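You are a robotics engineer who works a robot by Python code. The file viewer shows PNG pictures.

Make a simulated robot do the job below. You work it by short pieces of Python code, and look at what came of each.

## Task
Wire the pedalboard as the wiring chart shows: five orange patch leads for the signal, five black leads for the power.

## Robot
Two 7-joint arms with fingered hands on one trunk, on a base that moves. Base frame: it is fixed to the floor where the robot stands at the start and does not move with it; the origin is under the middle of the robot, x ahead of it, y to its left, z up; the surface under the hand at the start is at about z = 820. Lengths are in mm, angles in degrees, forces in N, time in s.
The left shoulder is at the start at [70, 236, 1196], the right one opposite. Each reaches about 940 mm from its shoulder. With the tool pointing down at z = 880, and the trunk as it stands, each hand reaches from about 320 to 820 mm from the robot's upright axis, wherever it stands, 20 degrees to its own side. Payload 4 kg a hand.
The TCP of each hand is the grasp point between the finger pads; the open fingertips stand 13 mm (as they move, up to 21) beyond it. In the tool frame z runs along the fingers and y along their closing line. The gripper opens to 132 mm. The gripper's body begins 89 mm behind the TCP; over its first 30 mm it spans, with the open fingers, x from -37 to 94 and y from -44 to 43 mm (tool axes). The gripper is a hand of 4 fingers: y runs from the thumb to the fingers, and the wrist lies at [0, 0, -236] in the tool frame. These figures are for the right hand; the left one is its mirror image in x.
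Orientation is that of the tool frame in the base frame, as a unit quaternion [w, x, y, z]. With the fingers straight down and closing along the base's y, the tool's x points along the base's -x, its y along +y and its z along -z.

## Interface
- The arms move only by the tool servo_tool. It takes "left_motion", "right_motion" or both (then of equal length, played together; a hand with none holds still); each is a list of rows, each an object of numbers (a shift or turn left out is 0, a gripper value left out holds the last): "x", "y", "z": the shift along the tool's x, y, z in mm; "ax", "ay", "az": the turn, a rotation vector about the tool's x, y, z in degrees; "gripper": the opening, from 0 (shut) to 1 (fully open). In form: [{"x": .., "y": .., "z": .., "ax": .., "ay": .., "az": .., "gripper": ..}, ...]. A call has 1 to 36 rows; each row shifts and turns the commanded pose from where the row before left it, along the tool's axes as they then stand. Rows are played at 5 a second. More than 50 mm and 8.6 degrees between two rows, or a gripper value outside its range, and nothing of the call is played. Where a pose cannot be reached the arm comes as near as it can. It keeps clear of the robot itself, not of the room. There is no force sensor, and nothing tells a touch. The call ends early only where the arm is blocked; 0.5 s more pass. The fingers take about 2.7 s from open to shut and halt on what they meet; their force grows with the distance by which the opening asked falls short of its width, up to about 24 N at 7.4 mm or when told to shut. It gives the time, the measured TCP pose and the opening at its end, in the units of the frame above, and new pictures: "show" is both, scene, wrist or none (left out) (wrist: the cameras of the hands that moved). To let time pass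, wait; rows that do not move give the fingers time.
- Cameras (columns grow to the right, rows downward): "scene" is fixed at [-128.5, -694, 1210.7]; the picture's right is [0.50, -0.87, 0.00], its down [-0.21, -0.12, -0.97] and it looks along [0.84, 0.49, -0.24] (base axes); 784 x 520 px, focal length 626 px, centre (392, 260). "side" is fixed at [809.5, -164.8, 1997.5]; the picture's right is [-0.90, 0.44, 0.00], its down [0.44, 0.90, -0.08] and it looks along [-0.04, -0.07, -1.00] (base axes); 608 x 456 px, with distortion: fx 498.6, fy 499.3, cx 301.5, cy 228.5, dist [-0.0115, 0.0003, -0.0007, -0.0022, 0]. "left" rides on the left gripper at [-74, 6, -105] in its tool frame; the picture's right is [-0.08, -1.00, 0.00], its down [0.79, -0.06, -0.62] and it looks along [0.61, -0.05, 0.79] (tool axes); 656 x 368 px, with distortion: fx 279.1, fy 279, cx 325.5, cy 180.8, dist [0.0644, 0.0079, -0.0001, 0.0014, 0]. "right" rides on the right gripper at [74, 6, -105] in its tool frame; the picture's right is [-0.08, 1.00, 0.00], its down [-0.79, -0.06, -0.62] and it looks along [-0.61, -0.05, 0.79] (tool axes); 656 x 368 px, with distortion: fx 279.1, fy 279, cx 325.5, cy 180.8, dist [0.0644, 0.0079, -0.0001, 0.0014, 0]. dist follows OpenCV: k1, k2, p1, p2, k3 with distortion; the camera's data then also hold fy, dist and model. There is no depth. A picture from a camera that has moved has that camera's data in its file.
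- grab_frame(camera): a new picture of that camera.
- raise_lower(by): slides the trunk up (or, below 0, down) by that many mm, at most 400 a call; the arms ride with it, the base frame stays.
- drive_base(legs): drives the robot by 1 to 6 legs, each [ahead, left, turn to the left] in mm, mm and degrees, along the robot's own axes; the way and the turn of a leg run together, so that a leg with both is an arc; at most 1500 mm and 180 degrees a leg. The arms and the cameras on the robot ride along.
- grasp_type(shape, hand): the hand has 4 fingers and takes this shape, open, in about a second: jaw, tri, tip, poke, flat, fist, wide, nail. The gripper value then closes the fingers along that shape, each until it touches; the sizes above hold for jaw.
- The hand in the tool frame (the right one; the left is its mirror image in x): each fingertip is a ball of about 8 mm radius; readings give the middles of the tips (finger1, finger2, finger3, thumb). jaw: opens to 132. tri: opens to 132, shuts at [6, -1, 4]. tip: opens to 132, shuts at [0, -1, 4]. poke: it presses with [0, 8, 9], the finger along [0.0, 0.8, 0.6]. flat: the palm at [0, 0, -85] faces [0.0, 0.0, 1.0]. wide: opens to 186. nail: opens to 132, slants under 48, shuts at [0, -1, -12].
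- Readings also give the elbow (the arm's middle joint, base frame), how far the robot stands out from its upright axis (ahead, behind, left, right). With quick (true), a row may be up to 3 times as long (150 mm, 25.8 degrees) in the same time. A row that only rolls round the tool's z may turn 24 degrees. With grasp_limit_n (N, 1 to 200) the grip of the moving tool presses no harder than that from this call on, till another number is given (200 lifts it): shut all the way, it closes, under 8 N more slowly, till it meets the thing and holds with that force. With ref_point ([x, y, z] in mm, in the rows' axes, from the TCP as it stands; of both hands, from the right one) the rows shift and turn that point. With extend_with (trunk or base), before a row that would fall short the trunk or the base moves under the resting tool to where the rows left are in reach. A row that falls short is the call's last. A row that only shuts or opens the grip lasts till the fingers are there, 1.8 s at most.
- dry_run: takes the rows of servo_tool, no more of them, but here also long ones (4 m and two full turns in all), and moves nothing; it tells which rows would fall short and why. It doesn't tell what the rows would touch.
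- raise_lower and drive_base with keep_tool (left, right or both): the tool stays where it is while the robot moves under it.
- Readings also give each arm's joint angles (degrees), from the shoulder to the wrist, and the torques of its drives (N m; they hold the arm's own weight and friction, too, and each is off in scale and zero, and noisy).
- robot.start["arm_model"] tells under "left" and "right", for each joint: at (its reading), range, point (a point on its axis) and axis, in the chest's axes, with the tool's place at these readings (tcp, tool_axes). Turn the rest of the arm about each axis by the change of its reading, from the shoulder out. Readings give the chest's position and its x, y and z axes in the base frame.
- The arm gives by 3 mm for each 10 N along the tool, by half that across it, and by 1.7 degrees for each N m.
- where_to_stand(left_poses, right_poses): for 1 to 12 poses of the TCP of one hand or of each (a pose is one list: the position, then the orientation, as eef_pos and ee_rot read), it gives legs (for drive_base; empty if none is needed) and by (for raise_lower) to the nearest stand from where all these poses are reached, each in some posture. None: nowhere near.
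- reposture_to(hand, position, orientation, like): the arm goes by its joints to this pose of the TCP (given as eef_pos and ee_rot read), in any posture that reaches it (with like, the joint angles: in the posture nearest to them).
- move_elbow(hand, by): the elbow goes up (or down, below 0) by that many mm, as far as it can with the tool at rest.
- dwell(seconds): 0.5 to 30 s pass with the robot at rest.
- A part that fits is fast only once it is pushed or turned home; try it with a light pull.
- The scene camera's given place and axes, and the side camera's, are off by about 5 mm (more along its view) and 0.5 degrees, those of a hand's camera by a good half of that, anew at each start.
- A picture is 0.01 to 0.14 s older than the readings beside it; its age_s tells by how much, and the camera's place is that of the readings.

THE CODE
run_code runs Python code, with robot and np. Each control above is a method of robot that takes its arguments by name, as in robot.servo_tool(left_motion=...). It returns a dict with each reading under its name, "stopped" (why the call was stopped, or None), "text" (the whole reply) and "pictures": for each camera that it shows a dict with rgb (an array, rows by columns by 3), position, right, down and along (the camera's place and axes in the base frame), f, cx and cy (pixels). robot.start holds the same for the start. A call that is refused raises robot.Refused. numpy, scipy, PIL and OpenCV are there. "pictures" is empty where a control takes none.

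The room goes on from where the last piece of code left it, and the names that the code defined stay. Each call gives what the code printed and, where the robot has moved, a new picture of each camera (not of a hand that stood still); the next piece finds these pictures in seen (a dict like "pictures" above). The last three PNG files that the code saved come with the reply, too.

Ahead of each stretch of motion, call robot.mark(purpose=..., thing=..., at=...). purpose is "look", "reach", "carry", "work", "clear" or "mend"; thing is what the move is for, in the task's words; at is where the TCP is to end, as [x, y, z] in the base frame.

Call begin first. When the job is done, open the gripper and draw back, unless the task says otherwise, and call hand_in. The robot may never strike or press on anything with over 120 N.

Request:
begin()

```text
The code runs in /workdir/runs/start0.
clock: 0.0
left_eef_pos: [553.7, 82.0, 1122.3]
left_ee_rot: [0.0, 0.0, 1.0, 0.0]
left_gripper_width: 131.8
left_shape: jaw
left_fingertips: [[-23.3, 73.5, 5.1], [0.1, 73.8, 5.1], [22.9, 73.6, 4.7], [0.7, -75.5, 4.2]]
left_joint angles: [132.4, 12.8, -114.8, 81.9, -83.7, 42.4, -117.8]
left_joint torques: [20.43, 0.77, 8.25, -3.34, 0.01, -0.57, -0.13]
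left_elbow: [336.7, 285.4, 1419.6]
right_eef_pos: [491.0, -317.1, 1129.0]
right_ee_rot: [0.0, 0.0, 1.0, 0.0]
right_gripper_width: 131.8
right_shape: jaw
right_fingertips: [[22.3, 74.0, 4.7], [-0.2, 74.6, 4.3], [-23.2, 74.8, 4.4], [0.0, -74.6, 4.6]]
right_joint angles: [-21.0, 145.8, 30.5, 104.2, -69.7, 47.4, 49.3]
right_joint torques: [20.14, 5.46, 4.74, -4.34, -0.07, 0.13, 0.15]
right_elbow: [202.2, -419.1, 1460.4]
trunk travel left (down, up): [-675.0, 265.0]
robot x, y, heading: [0.7, -0.3, 0.0]
stands out: [654.0, 288.0, 362.0, 502.0]
chest position: [5.0, -1.0, 1196.1]
chest axes: [[1.0, 0.0, -0.0034], [0.0, 1.0, 0.0008], [0.0034, -0.0008, 1.0]]
at 0 s; pictures: scene, right, left, side
```

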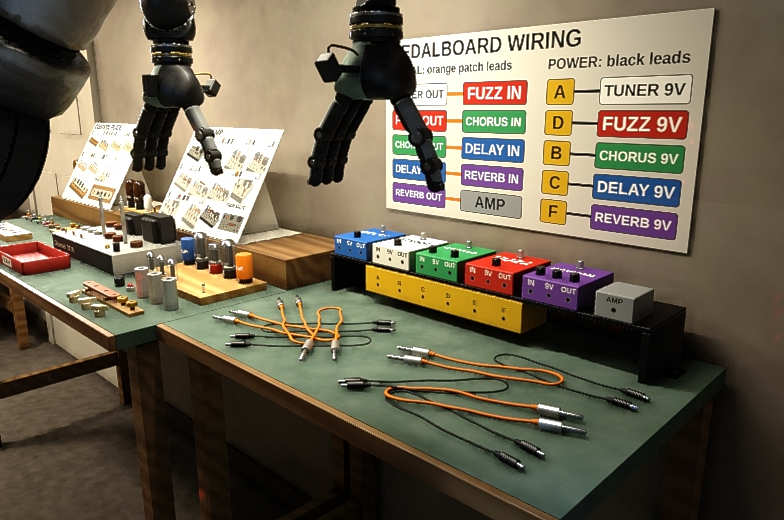

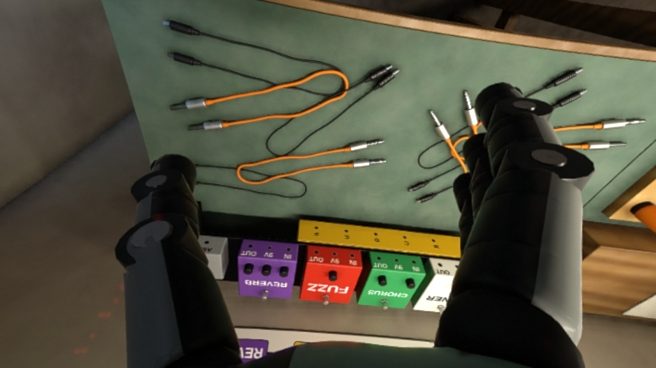

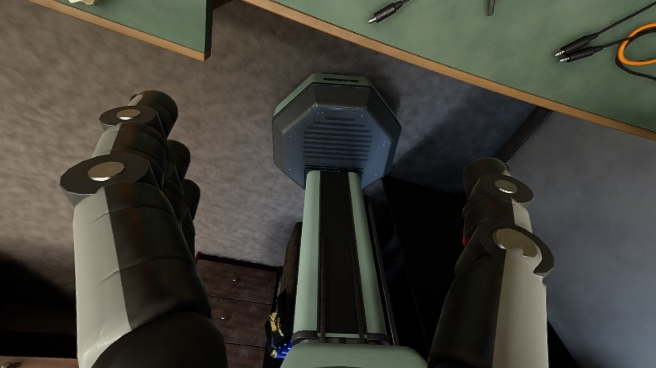

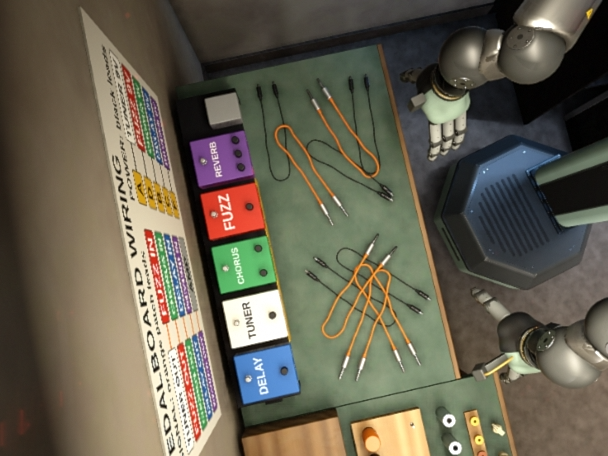

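```python
from PIL import Image
import cv2, os, json
print(os.getcwd())
st=robot.start
print(st.keys())
for k,v in st['pictures'].items():
    print(k,{a:(b if a!='rgb' else b.shape) for a,b in v.items()})
print(st['arm_model'])
def up(rgb,name,box=None,s=2):
    im=Image.fromarray(rgb)
    if box: im=im.crop(box)
    im=im.resize((int(im.width*s),int(im.height*s)),Image.LANCZOS); im.save(name)
P=st['pictures']
up(P['scene']['rgb'],'a.png',(320,0,740,400),3)
up(P['side']['rgb'],'b.png',(170,30,470,430),3.5)
up(P['right']['rgb'],'c.png',None,2.4)
```

```text
/workdir/runs/start0
dict_keys(['stopped', 'text', 'clock', 'left_eef_pos', 'left_ee_rot', 'left_gripper_width', 'left_shape', 'left_fingertips', 'left_joint angles', 'left_joint torques', 'left_elbow', 'right_eef_pos', 'right_ee_rot', 'right_gripper_width', 'right_shape', 'right_fingertips', 'right_joint angles', 'right_joint torques', 'right_elbow', 'trunk travel left (down, up)', 'robot x, y, heading', 'stands out', 'chest position', 'chest axes', 'pictures', 'arm_model'])
scene {'position': array([-128.5, -694. , 1210.7]), 'right': array([ 0.5001, -0.866 ,  0.    ]), 'down': array([-0.2079, -0.12  , -0.9708]), 'along': array([ 0.8407,  0.4854, -0.24  ]), 'f': 625.8, 'cx': 392.0, 'cy': 260.0, 'age_s': 0.022, 'rgb': (520, 784, 3)}
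right {'position': array([ 417. , -312.7, 1236.3]), 'right': array([7.890e-02, 9.969e-01, 7.000e-04]), 'down': array([ 0.785 , -0.0625,  0.6163]), 'along': array([ 0.6144, -0.048 , -0.7875]), 'f': 279.1, 'cx': 325.5, 'cy': 180.8, 'fy': 279.0, 'dist': array([ 0.0644,  0.0079, -0.0001,  0.0014,  0.    ]), 'model': 'radial', 'age_s': 0.036, 'rgb': (368, 656, 3)}
left {'position': array([ 628.4,   88.5, 1225.6]), 'right': array([ 0.0768, -0.9971, -0.0012]), 'down': array([-0.7839, -0.0611,  0.6179]), 'along': array([-0.6161, -0.0465, -0.7863]), 'f': 279.1, 'cx': 325.5, 'cy': 180.8, 'fy': 279.0, 'dist': array([ 0.0644,  0.0079, -0.0001,  0.0014,  0.    ]), 'model': 'radial', 'age_s': 0.042, 'rgb': (368, 656, 3)}
side {'position': array([ 809.5, -164.8, 1997.5]), 'right': array([-0.8987,  0.4385,  0.    ]), 'down': array([ 0.437 ,  0.8958, -0.0803]), 'along': array([-0.0352, -0.0722, -0.9968]), 'f': 498.6, 'cx': 301.5, 'cy': 228.5, 'fy': 499.3, 'dist': array([-0.0115,  0.0003, -0.0007, -0.0022,  0.    ]), 'model': 'radial', 'age_s': 0.04, 'rgb': (456, 608, 3)}
{'left': {'at': [132.37, 12.76, -114.82, 81.86, -83.69, 42.37, -117.76], 'range': [[-66.0, 170.0], [-23.0, 147.0], [-147.0, 147.0], [2.0, 144.0], [-84.0, 84.0], [-115.0, 115.0], [-172.0, 172.0]], 'point': [[65.9, 163.3, 0.4], [65.9, 236.5, 0.3], [140.7, 259.6, 69.0], [328.9, 285.6, 224.0], [497.5, 59.7, 223.5], [544.7, 84.3, 165.8], [545.0, 84.2, 110.8]], 'axis': [[0.0, -1.0, 0.0008], [-0.6765, 0.0006, 0.7365], [-0.7183, -0.2214, -0.6596], [0.5457, 0.4088, -0.7315], [-0.6499, -0.3445, -0.6774], [-0.4658, 0.8849, -0.0032], [-0.0056, 0.0006, 1.0]], 'slides': [False, False, False, False, False, False, False], 'tcp': [546.0, 84.1, -70.6], 'tool_axes': [[-1.0, -0.0001, -0.0056], [-0.0001, 1.0, -0.0006], [0.0056, -0.0006, -1.0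]]}, 'right': {'at': [-21.04, 145.82, 30.47, 104.25, -69.74, 47.41, 49.32], 'range': [[-66.0, 170.0], [-23.0, 147.0], [-147.0, 147.0], [2.0, 144.0], [-84.0, 84.0], [-115.0, 115.0], [-172.0, 172.0]], 'point': [[65.9, -161.3, 0.6], [65.9, -234.5, 0.7], [96.6, -293.0, 81.3], [196.6, -416.3, 268.1], [438.5, -277.5, 226.9], [482.6, -315.2, 174.1], [483.0, -315.3, 119.1]], 'axis': [[0.0, -1.0, 0.0008], [-0.9346, 0.0003, 0.3558], [0.2944, -0.5612, 0.7736], [-0.3016, 0.7136, 0.6324], [0.5085, -0.4406, 0.7398], [0.6522, 0.758, 0.0032], [0.0061, -0.001, -1.0]], 'slides': [False, False, False, False, False, False, False], 'tcp': [484.1, -315.5, -62.2], 'tool_axes': [[-1.0, 0.0004, -0.0061], [0.0004, 1.0, -0.001], [0.0061, -0.001, -1.0]]}}
at 0 s; pictures: a.png, b.png, c.png
```

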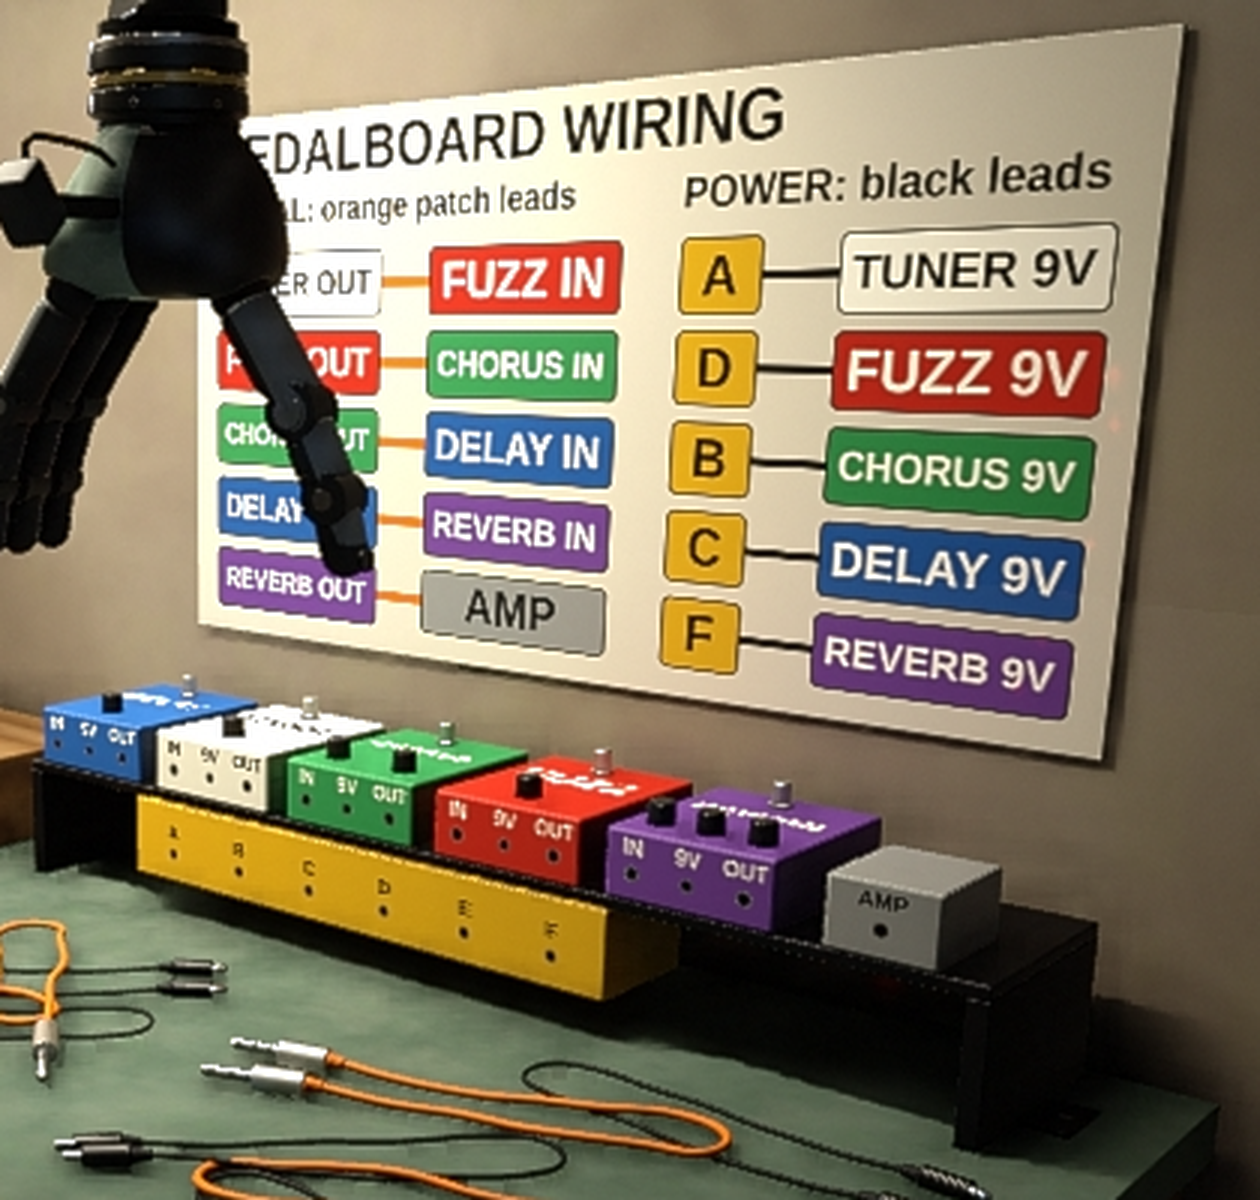

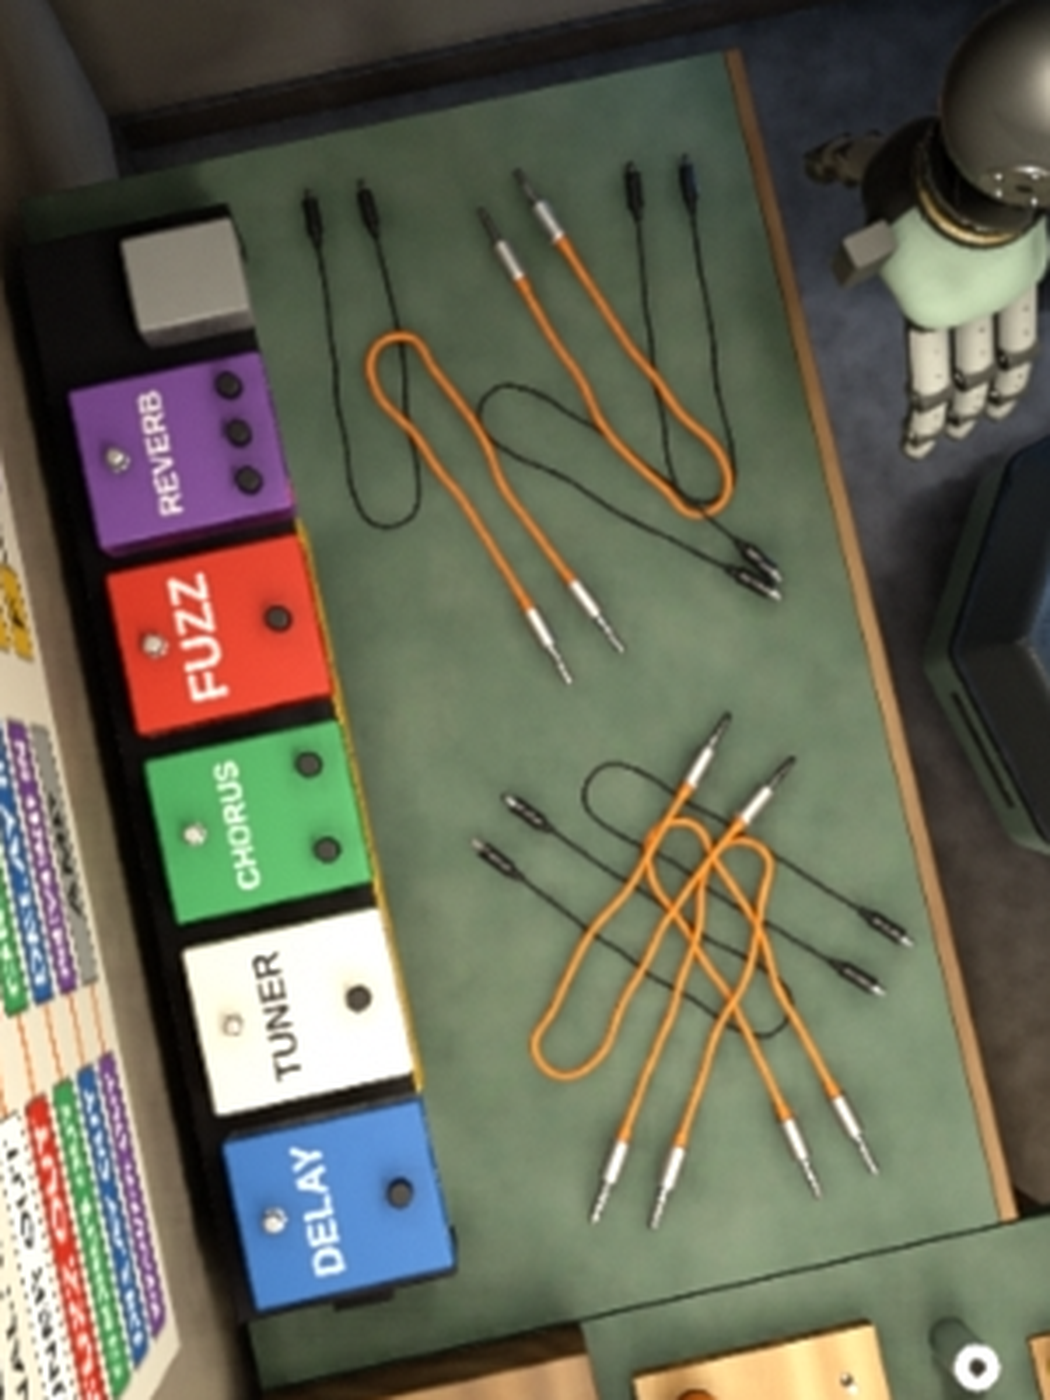

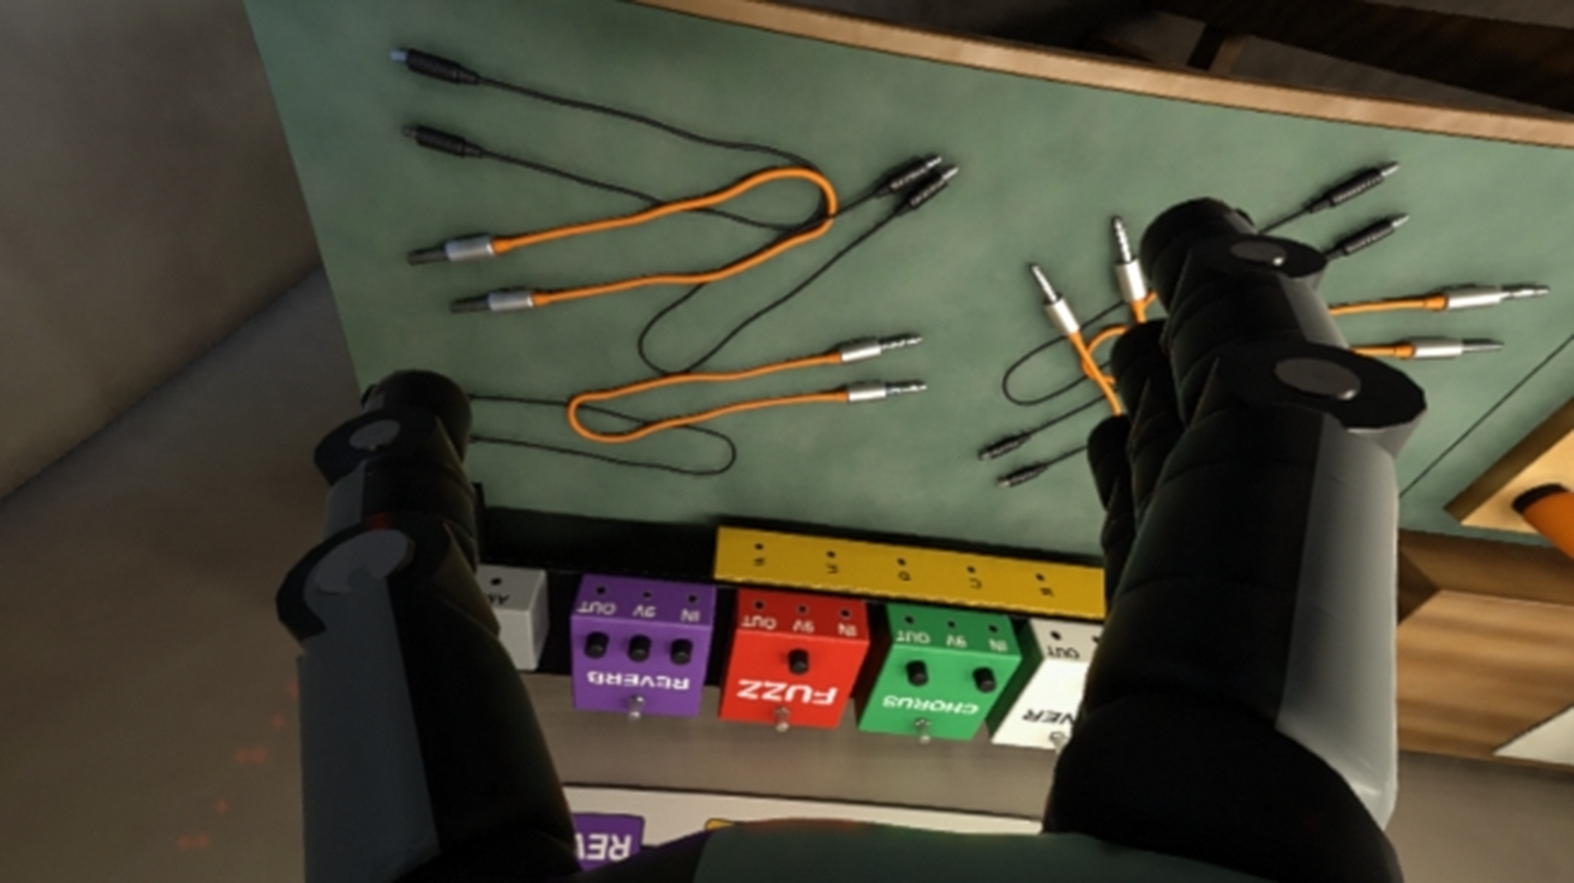

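```python
import time
from scipy.spatial.transform import Rotation as Rot
from scipy.optimize import least_squares
from PIL import ImageDraw
def camRT(c):
    R=np.array([c['right'],c['down'],c['along']],float)
    U,S,Vt=np.linalg.svd(R); R=U@Vt
    return R,np.array(c['position'],float)
def camK(c):
    K=np.array([[c['f'],0,c['cx']],[0,c.get('fy',c['f']),c['cy']],[0,0,1.]])
    d=np.array(c.get('dist',np.zeros(5)),float)
    return K,d
def proj(c,X):
    R,t=camRT(c);K,d=camK(c)
    X=np.atleast_2d(np.array(X,float));Y=(X-t)@R.T
    x=Y[:,0]/Y[:,2];y=Y[:,1]/Y[:,2];r2=x*x+y*y
    k=1+d[0]*r2+d[1]*r2*r2+d[4]*r2**3
    xd=x*k+2*d[2]*x*y+d[3]*(r2+2*x*x);yd=y*k+d[2]*(r2+2*y*y)+2*d[3]*x*y
    return np.stack([K[0,0]*xd+K[0,2],K[1,1]*yd+K[1,2]],1)
def ray(c,uv):
    R,t=camRT(c);K,d=camK(c)
    p=cv2.undistortPointsIter(np.array(uv,float).reshape(-1,1,2),K,d,None,None,(3,50,1e-9)).reshape(-1,2)
    v=np.c_[p,np.ones(len(p))]@R
    return t,v/np.linalg.norm(v,axis=1,keepdims=True)
def onz(c,uv,z):
    t,v=ray(c,uv); return t+v*((z-t[2])/v[:,2])[:,None]
def tri(obs):
    A=np.zeros((3,3));b=np.zeros(3)
    for c,uv in obs:
        t,v=ray(c,uv);v=v[0];M=np.eye(3)-np.outer(v,v);A+=M;b+=M@t
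    X=np.linalg.solve(A,b)
    return X,[np.round(proj(c,X)[0]-uv,1) for c,uv in obs]
def zoom(c,name,box,s=6,pts=None,grid=10,gamma=1.0):
    rgb=c['rgb'] if isinstance(c,dict) else c
    if gamma!=1: rgb=(255*(rgb/255.)**gamma).astype(np.uint8)
    box=[int(b) for b in box]
    im=Image.fromarray(rgb).crop(box); im=im.resize((int(im.width*s),int(im.height*s)),Image.BICUBIC)
    d=ImageDraw.Draw(im)
    if grid:
        for x in range(-(-box[0]//grid)*grid,box[2],grid):
            X=(x-box[0]+.5)*s; d.line([X,0,X,6],fill=(255,255,0)); d.text((X-8,7),str(x),fill=(255,255,0))
        for y in range(-(-box[1]//grid)*grid,box[3],grid):
            Y=(y-box[1]+.5)*s; d.line([0,Y,6,Y],fill=(255,255,0)); d.text((8,Y-5),str(y),fill=(255,255,0))
    if pts is not None:
        for p in pts:
            X=(p[0]-box[0]+.5)*s;Y=(p[1]-box[1]+.5)*s
            d.line([X-4,Y,X+4,Y],fill=(0,255,255));d.line([X,Y-4,X,Y+4],fill=(0,255,255))
    if name: im.save(name)
    return im
def dark(c,uv,r=3,it=3):
    g=c['rgb'].astype(float).max(2)
    u,v=uv
    for _ in range(it):
        x0,y0=int(round(u)),int(round(v))
        w=g[y0-r:y0+r+1,x0-r:x0+r+1]; yy,xx=np.mgrid[y0-r:y0+r+1,x0-r:x0+r+1]
        m=(xx-u)**2+(yy-v)**2<=(r+.3)**2
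        bg=np.percentile(w[m],75); lo=w[m].min()
        ww=np.clip(bg-w-0.25*(bg-lo),0,None)*m
        u,v=(ww*xx).sum()/ww.sum(),(ww*yy).sum()/ww.sum()
    return np.array([u,v])
names=['DELAY_IN','DELAY_9V','DELAY_OUT','TUNER_IN','TUNER_9V','TUNER_OUT','CHORUS_IN','CHORUS_9V','CHORUS_OUT','FUZZ_IN','FUZZ_9V','FUZZ_OUT','REVERB_IN','REVERB_9V','REVERB_OUT','AMP','A','B','C','D','E','F']
sc=[(58,744),(89,751),(122,758),(174,770),(210,778),(247,786),(305,800),(346,809),(389,818),(457,834),(503,845),(553,856),(630,875),(686,887),(743,900),(880,931),(174,854),(238,872),(308,891),(383,911),(463,933),(550,956)]
S0={n:dark(P['scene'],(320+x/3-.33,y/3-.33)) for n,(x,y) in zip(names,sc)}
rc={'AMP':(497,581),'REVERB_OUT':(600,590),'REVERB_9V':(647,594),'REVERB_IN':(692,598),'FUZZ_OUT':(759,604),'FUZZ_9V':(803,608),'FUZZ_IN':(846,613),'CHORUS_OUT':(909,620),'CHORUS_9V':(951,624),'CHORUS_IN':(993,628),'TUNER_OUT':(1056,635),'F':(759,547),'E':(831,554),'D':(901,562),'C':(971,569),'B':(1041,577)}
R0={n:dark(P['right'],(x/2.4-.3,y/2.4-.3),2) for n,(x,y) in rc.items()}
for n in R0:
    X,e=tri([(P['scene'],S0[n]),(P['right'],R0[n])]); print(n,X.round(1),e)
zoom(P['scene'],'a.png',(325,215,505,335),8,S0.values())
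zoom(P['scene'],'b.png',(480,240,700,400),7,S0.values())
zoom(P['right'],'c.png',(190,205,470,315),5.5,R0.values())
```

```text
AMP [ 773.1 -541.1  925.4] [array([ 0.2, -0.2]), array([ 0.2, -0.2])]
REVERB_OUT [ 789.1 -471.3  925.5] [array([ 0.2, -0.2]), array([ 0.1, -0.2])]
REVERB_9V [ 796.5 -439.8  925.8] [array([ 0.2, -0.2]), array([ 0.2, -0.2])]
REVERB_IN [ 804.  -408.3  925.6] [array([ 0.1, -0.1]), array([ 0.1, -0.1])]
FUZZ_OUT [ 815.2 -360.7  925.7] [array([ 0.1, -0.1]), array([ 0.1, -0.1])]
FUZZ_9V [ 821.9 -329.5  926.1] [array([ 0.1, -0.1]), array([ 0.1, -0.1])]
FUZZ_IN [ 829.5 -298.2  925.9] [array([ 0.1, -0.1]), array([ 0.1, -0.1])]
CHORUS_OUT [ 839.9 -251.1  926.2] [array([ 0.2, -0.1]), array([ 0.1, -0.2])]
CHORUS_9V [ 847.1 -220.   926.4] [array([ 0.1, -0.1]), array([ 0.1, -0.1])]
CHORUS_IN [ 854.1 -189.   926.6] [array([ 0.1, -0.1]), array([ 0.1, -0.1])]
TUNER_OUT [ 865.  -142.   926.8] [array([ 0.2, -0.1]), array([ 0.2, -0.1])]
F [ 815.2 -362.   868.6] [array([ 0.3, -0.2]), array([ 0.2, -0.2])]
E [ 828.3 -305.   868.8] [array([ 0.3, -0.2]), array([ 0.2, -0.2])]
D [ 841.  -248.5  869.3] [array([ 0.3, -0.1]), array([ 0.2, -0.2])]
C [ 854.1 -191.9  869.5] [array([ 0.3, -0.1]), array([ 0.2, -0.2])]
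B [ 867.3 -135.4  869.7] [array([ 0.3, -0.1]), array([ 0.3, -0.2])]
at 0 s; pictures: a.png, b.png, c.png
```

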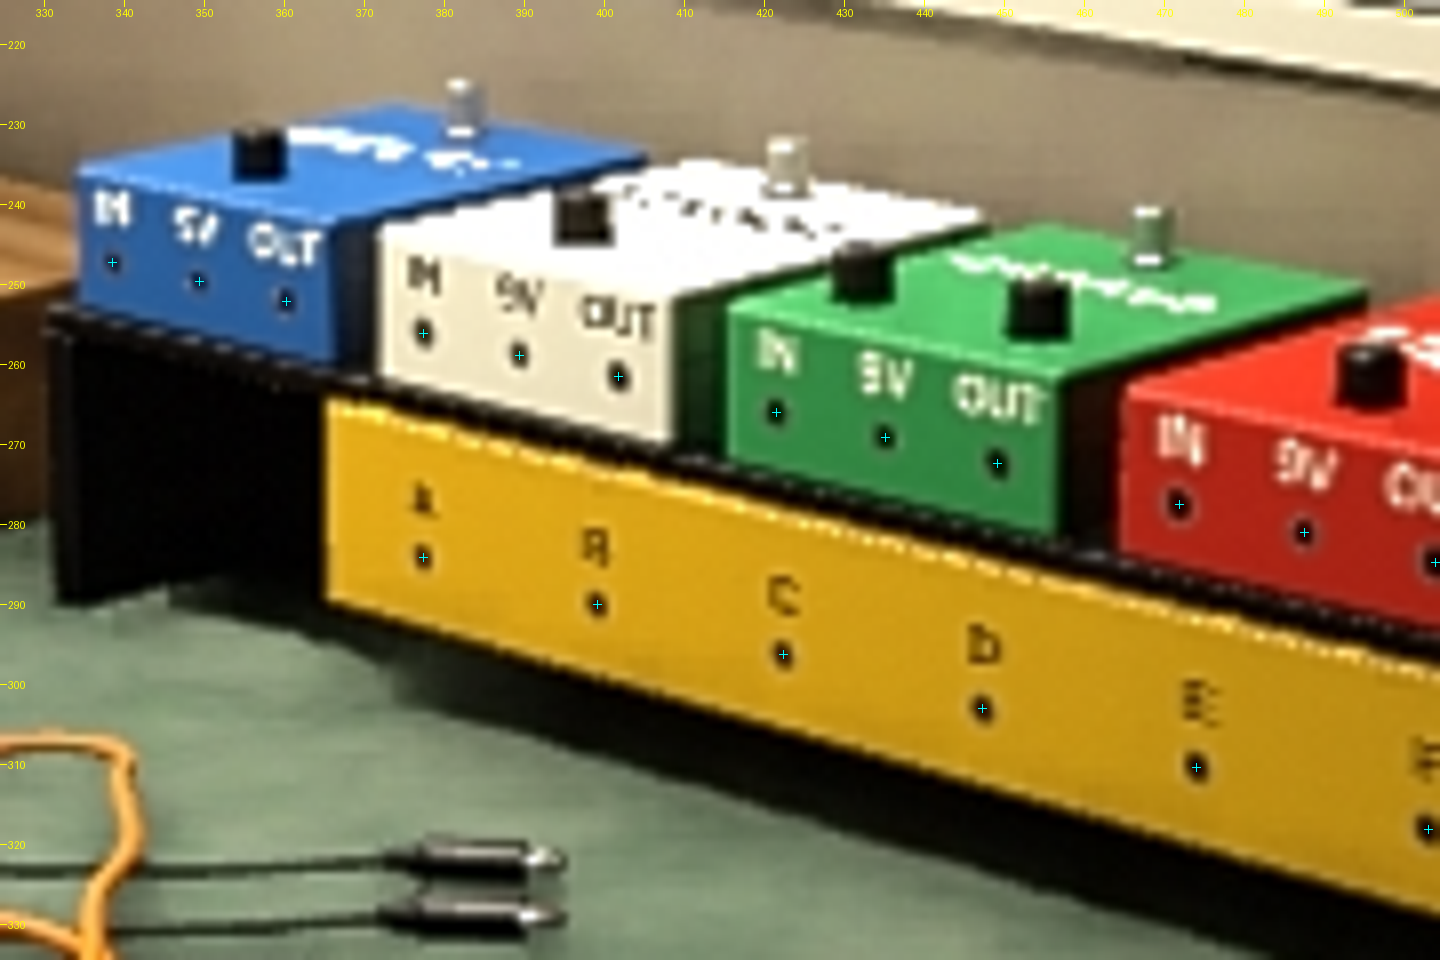

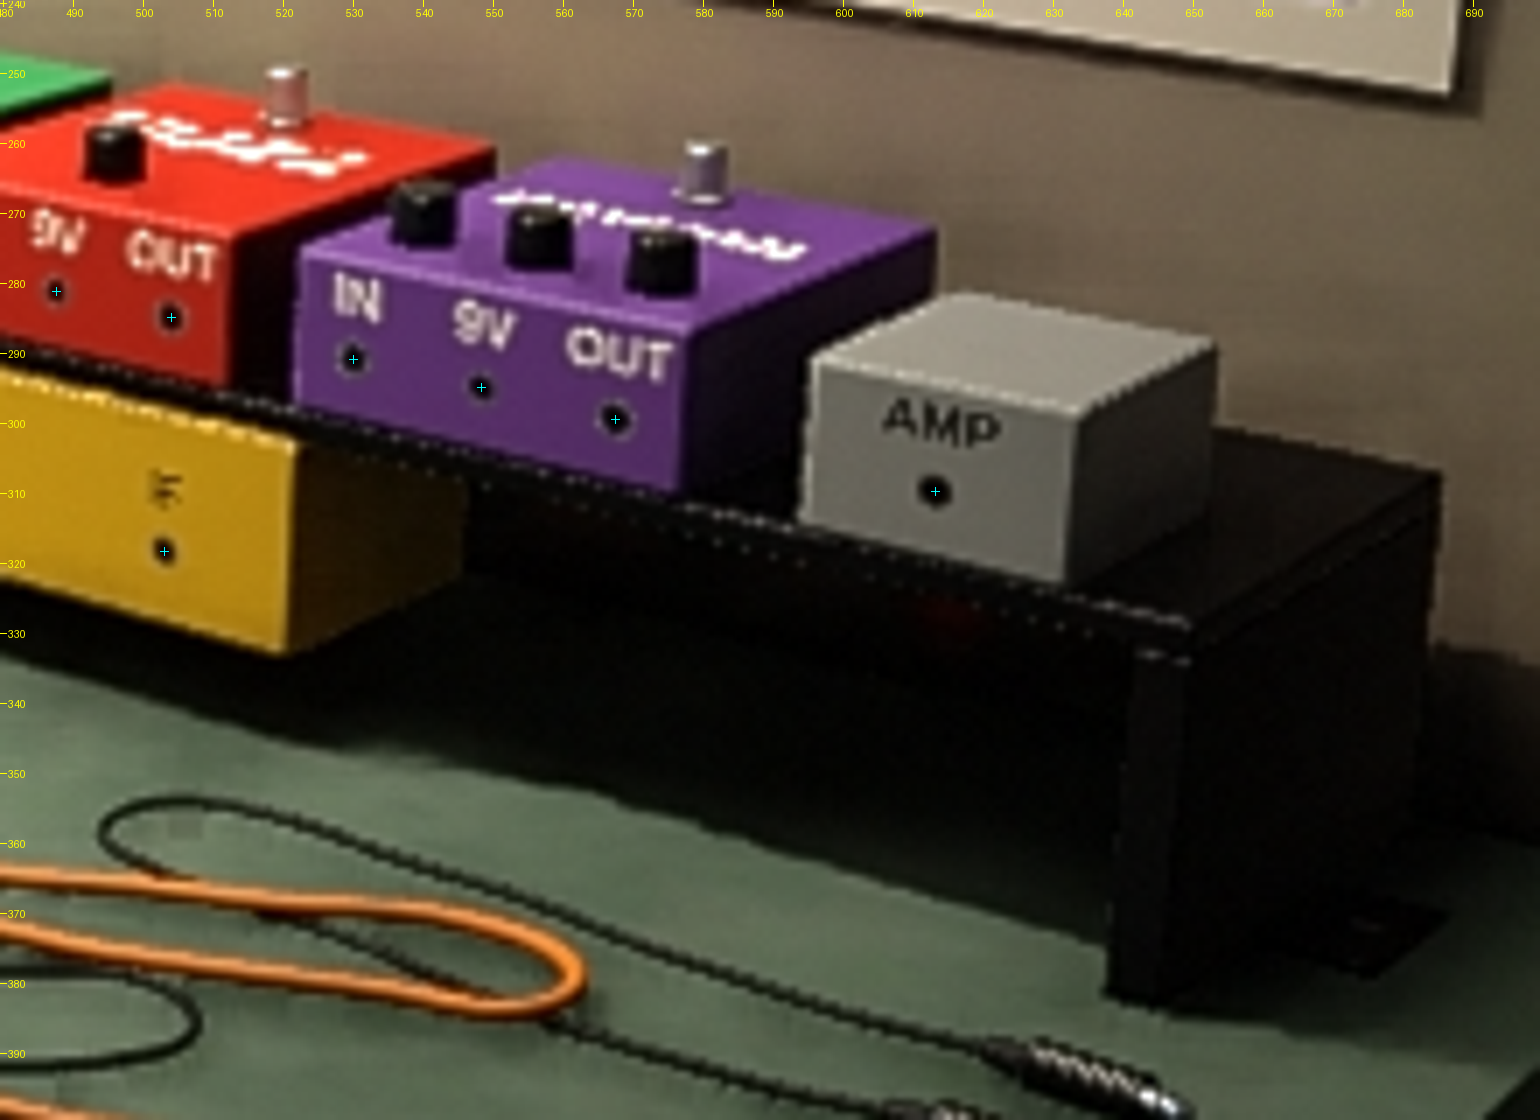

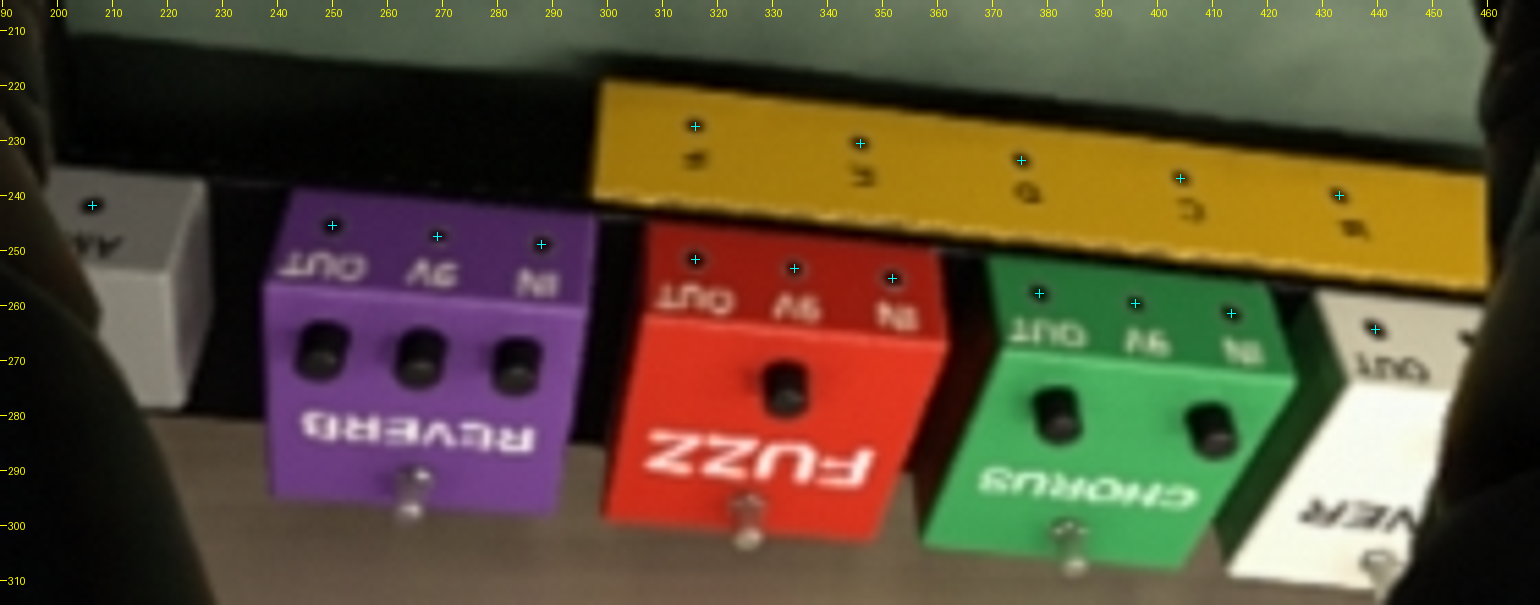

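```python
zoom(P['side'],'a.png',(245,65,405,235),8)
zoom(P['side'],'b.png',(295,225,440,390),8)
zoom(P['scene'],'c.png',(205,285,405,370),8)
```

```text
at 0 s; pictures: a.png, b.png, c.png
```

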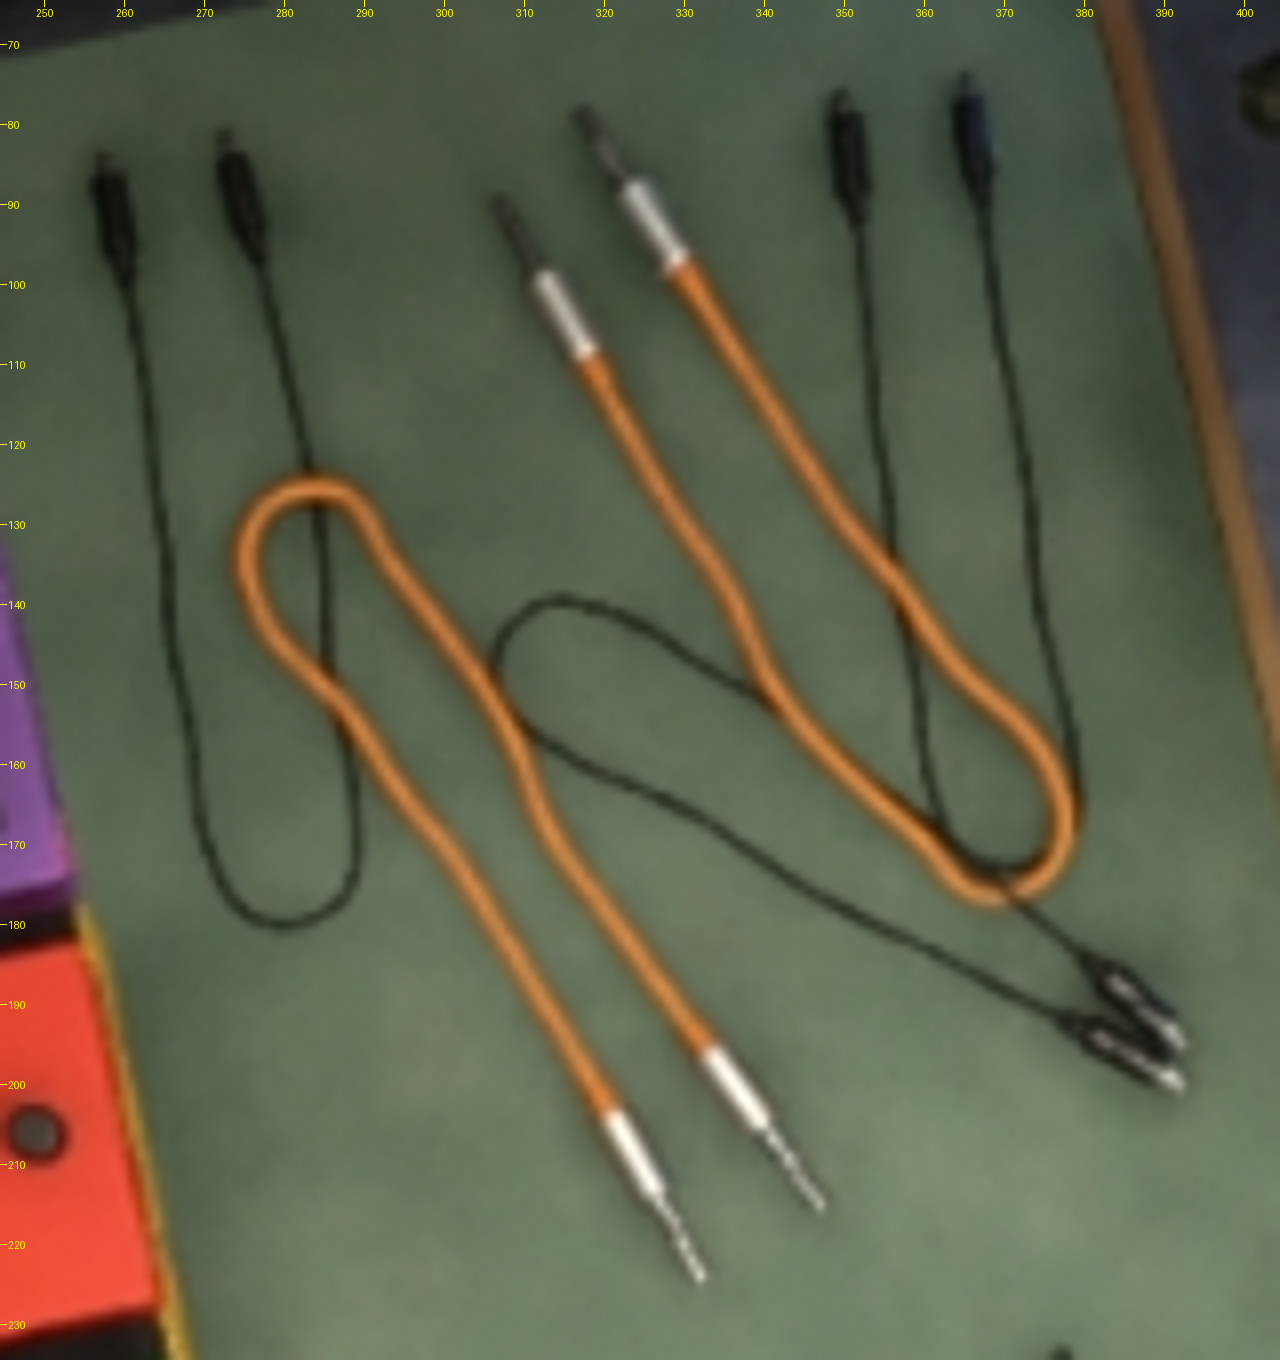

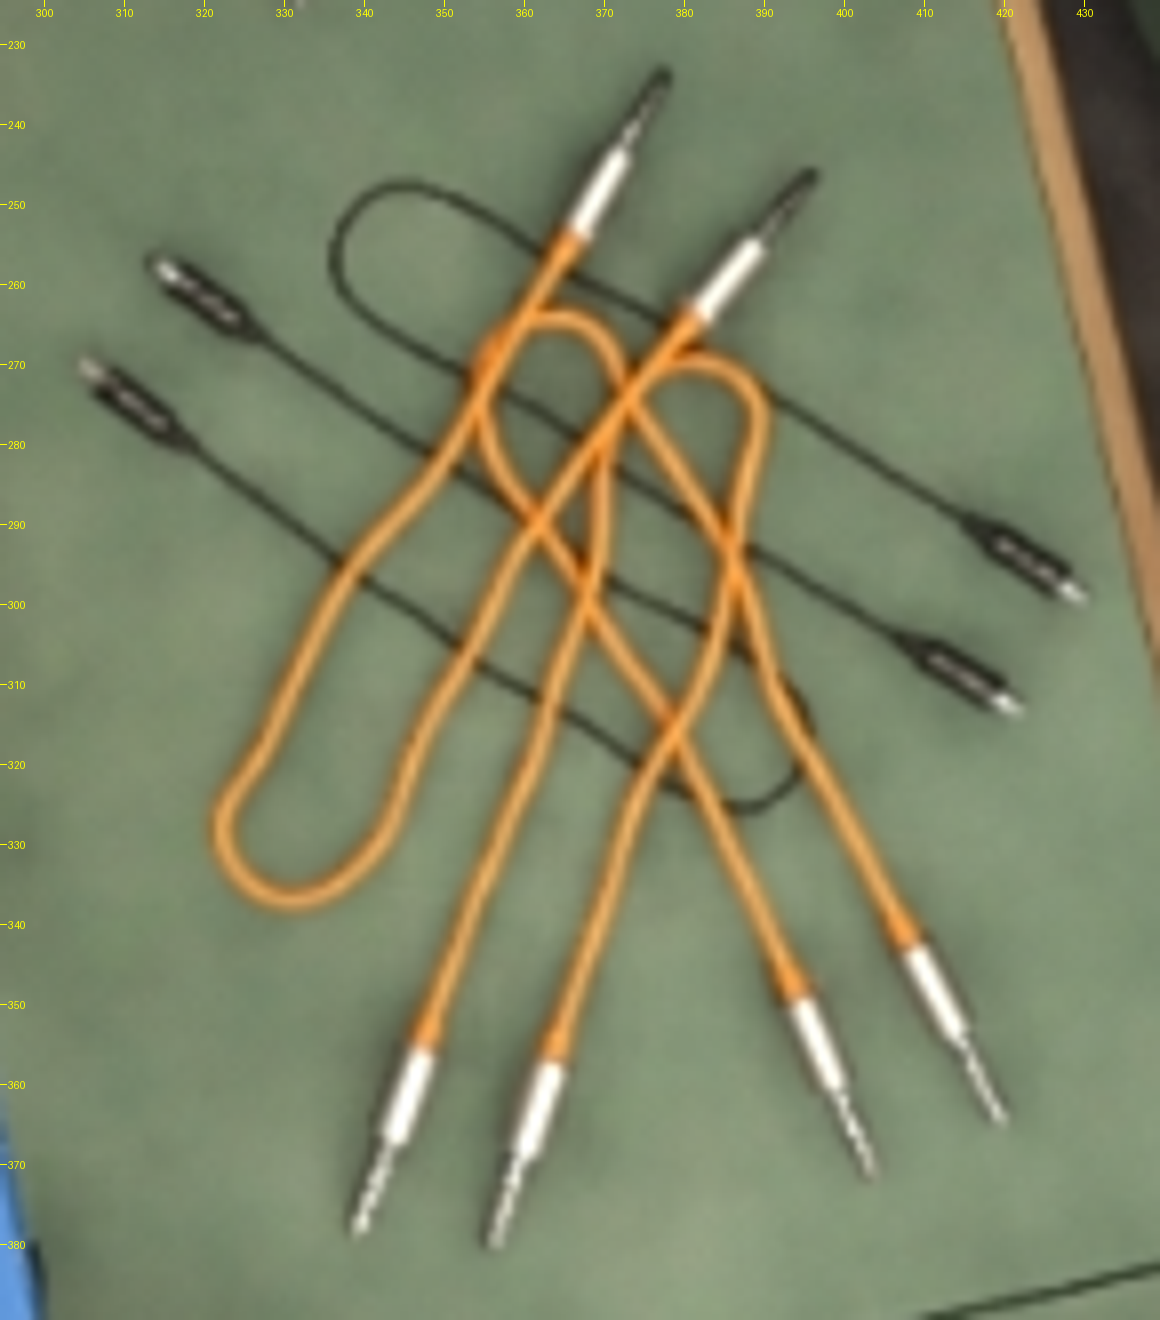

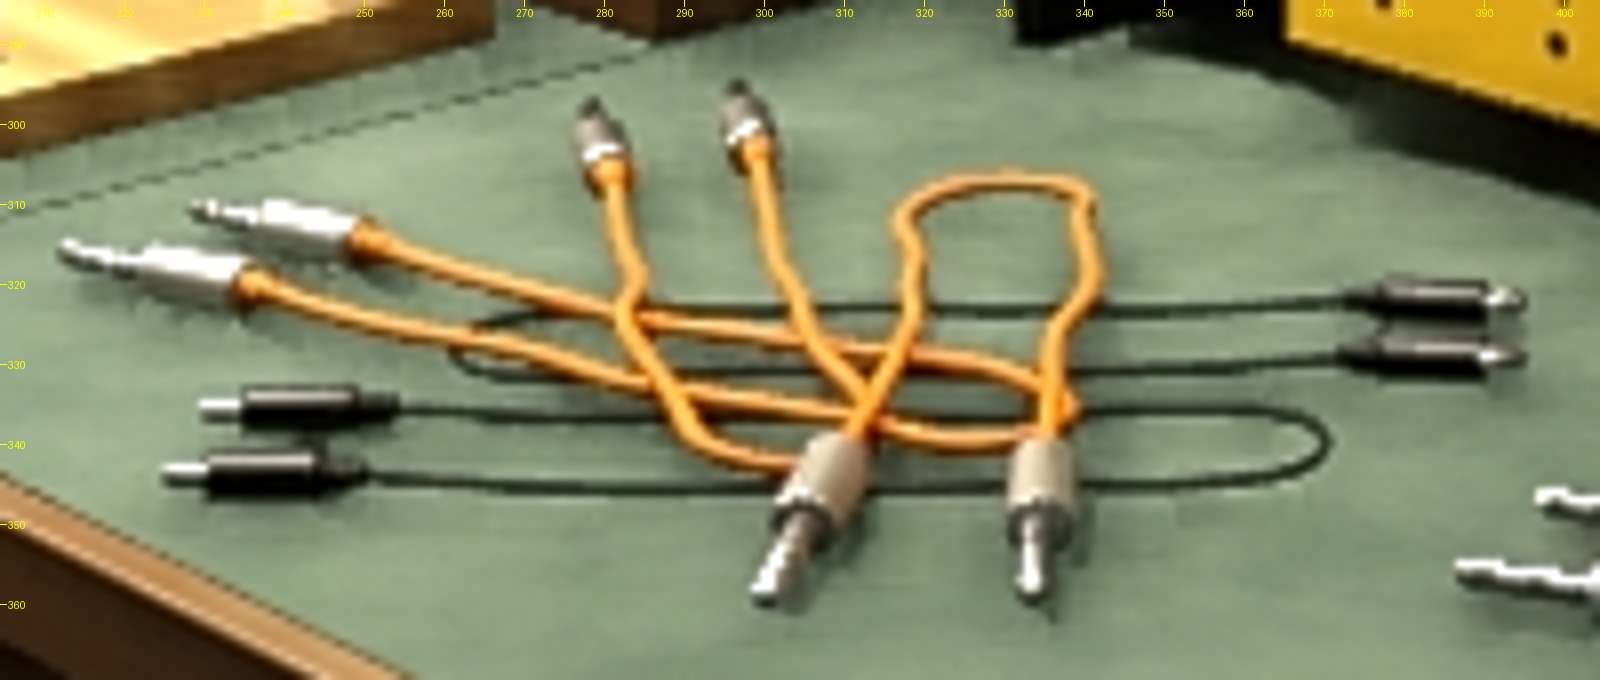

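```python
zoom(P['scene'],'a.png',(325,335,665,480),4.7)
zoom(P['right'],'b.png',(155,10,410,205),6)
zoom(P['right'],'c.png',(395,50,656,215),6)
```

```text
at 0 s; pictures: a.png, b.png, c.png
```

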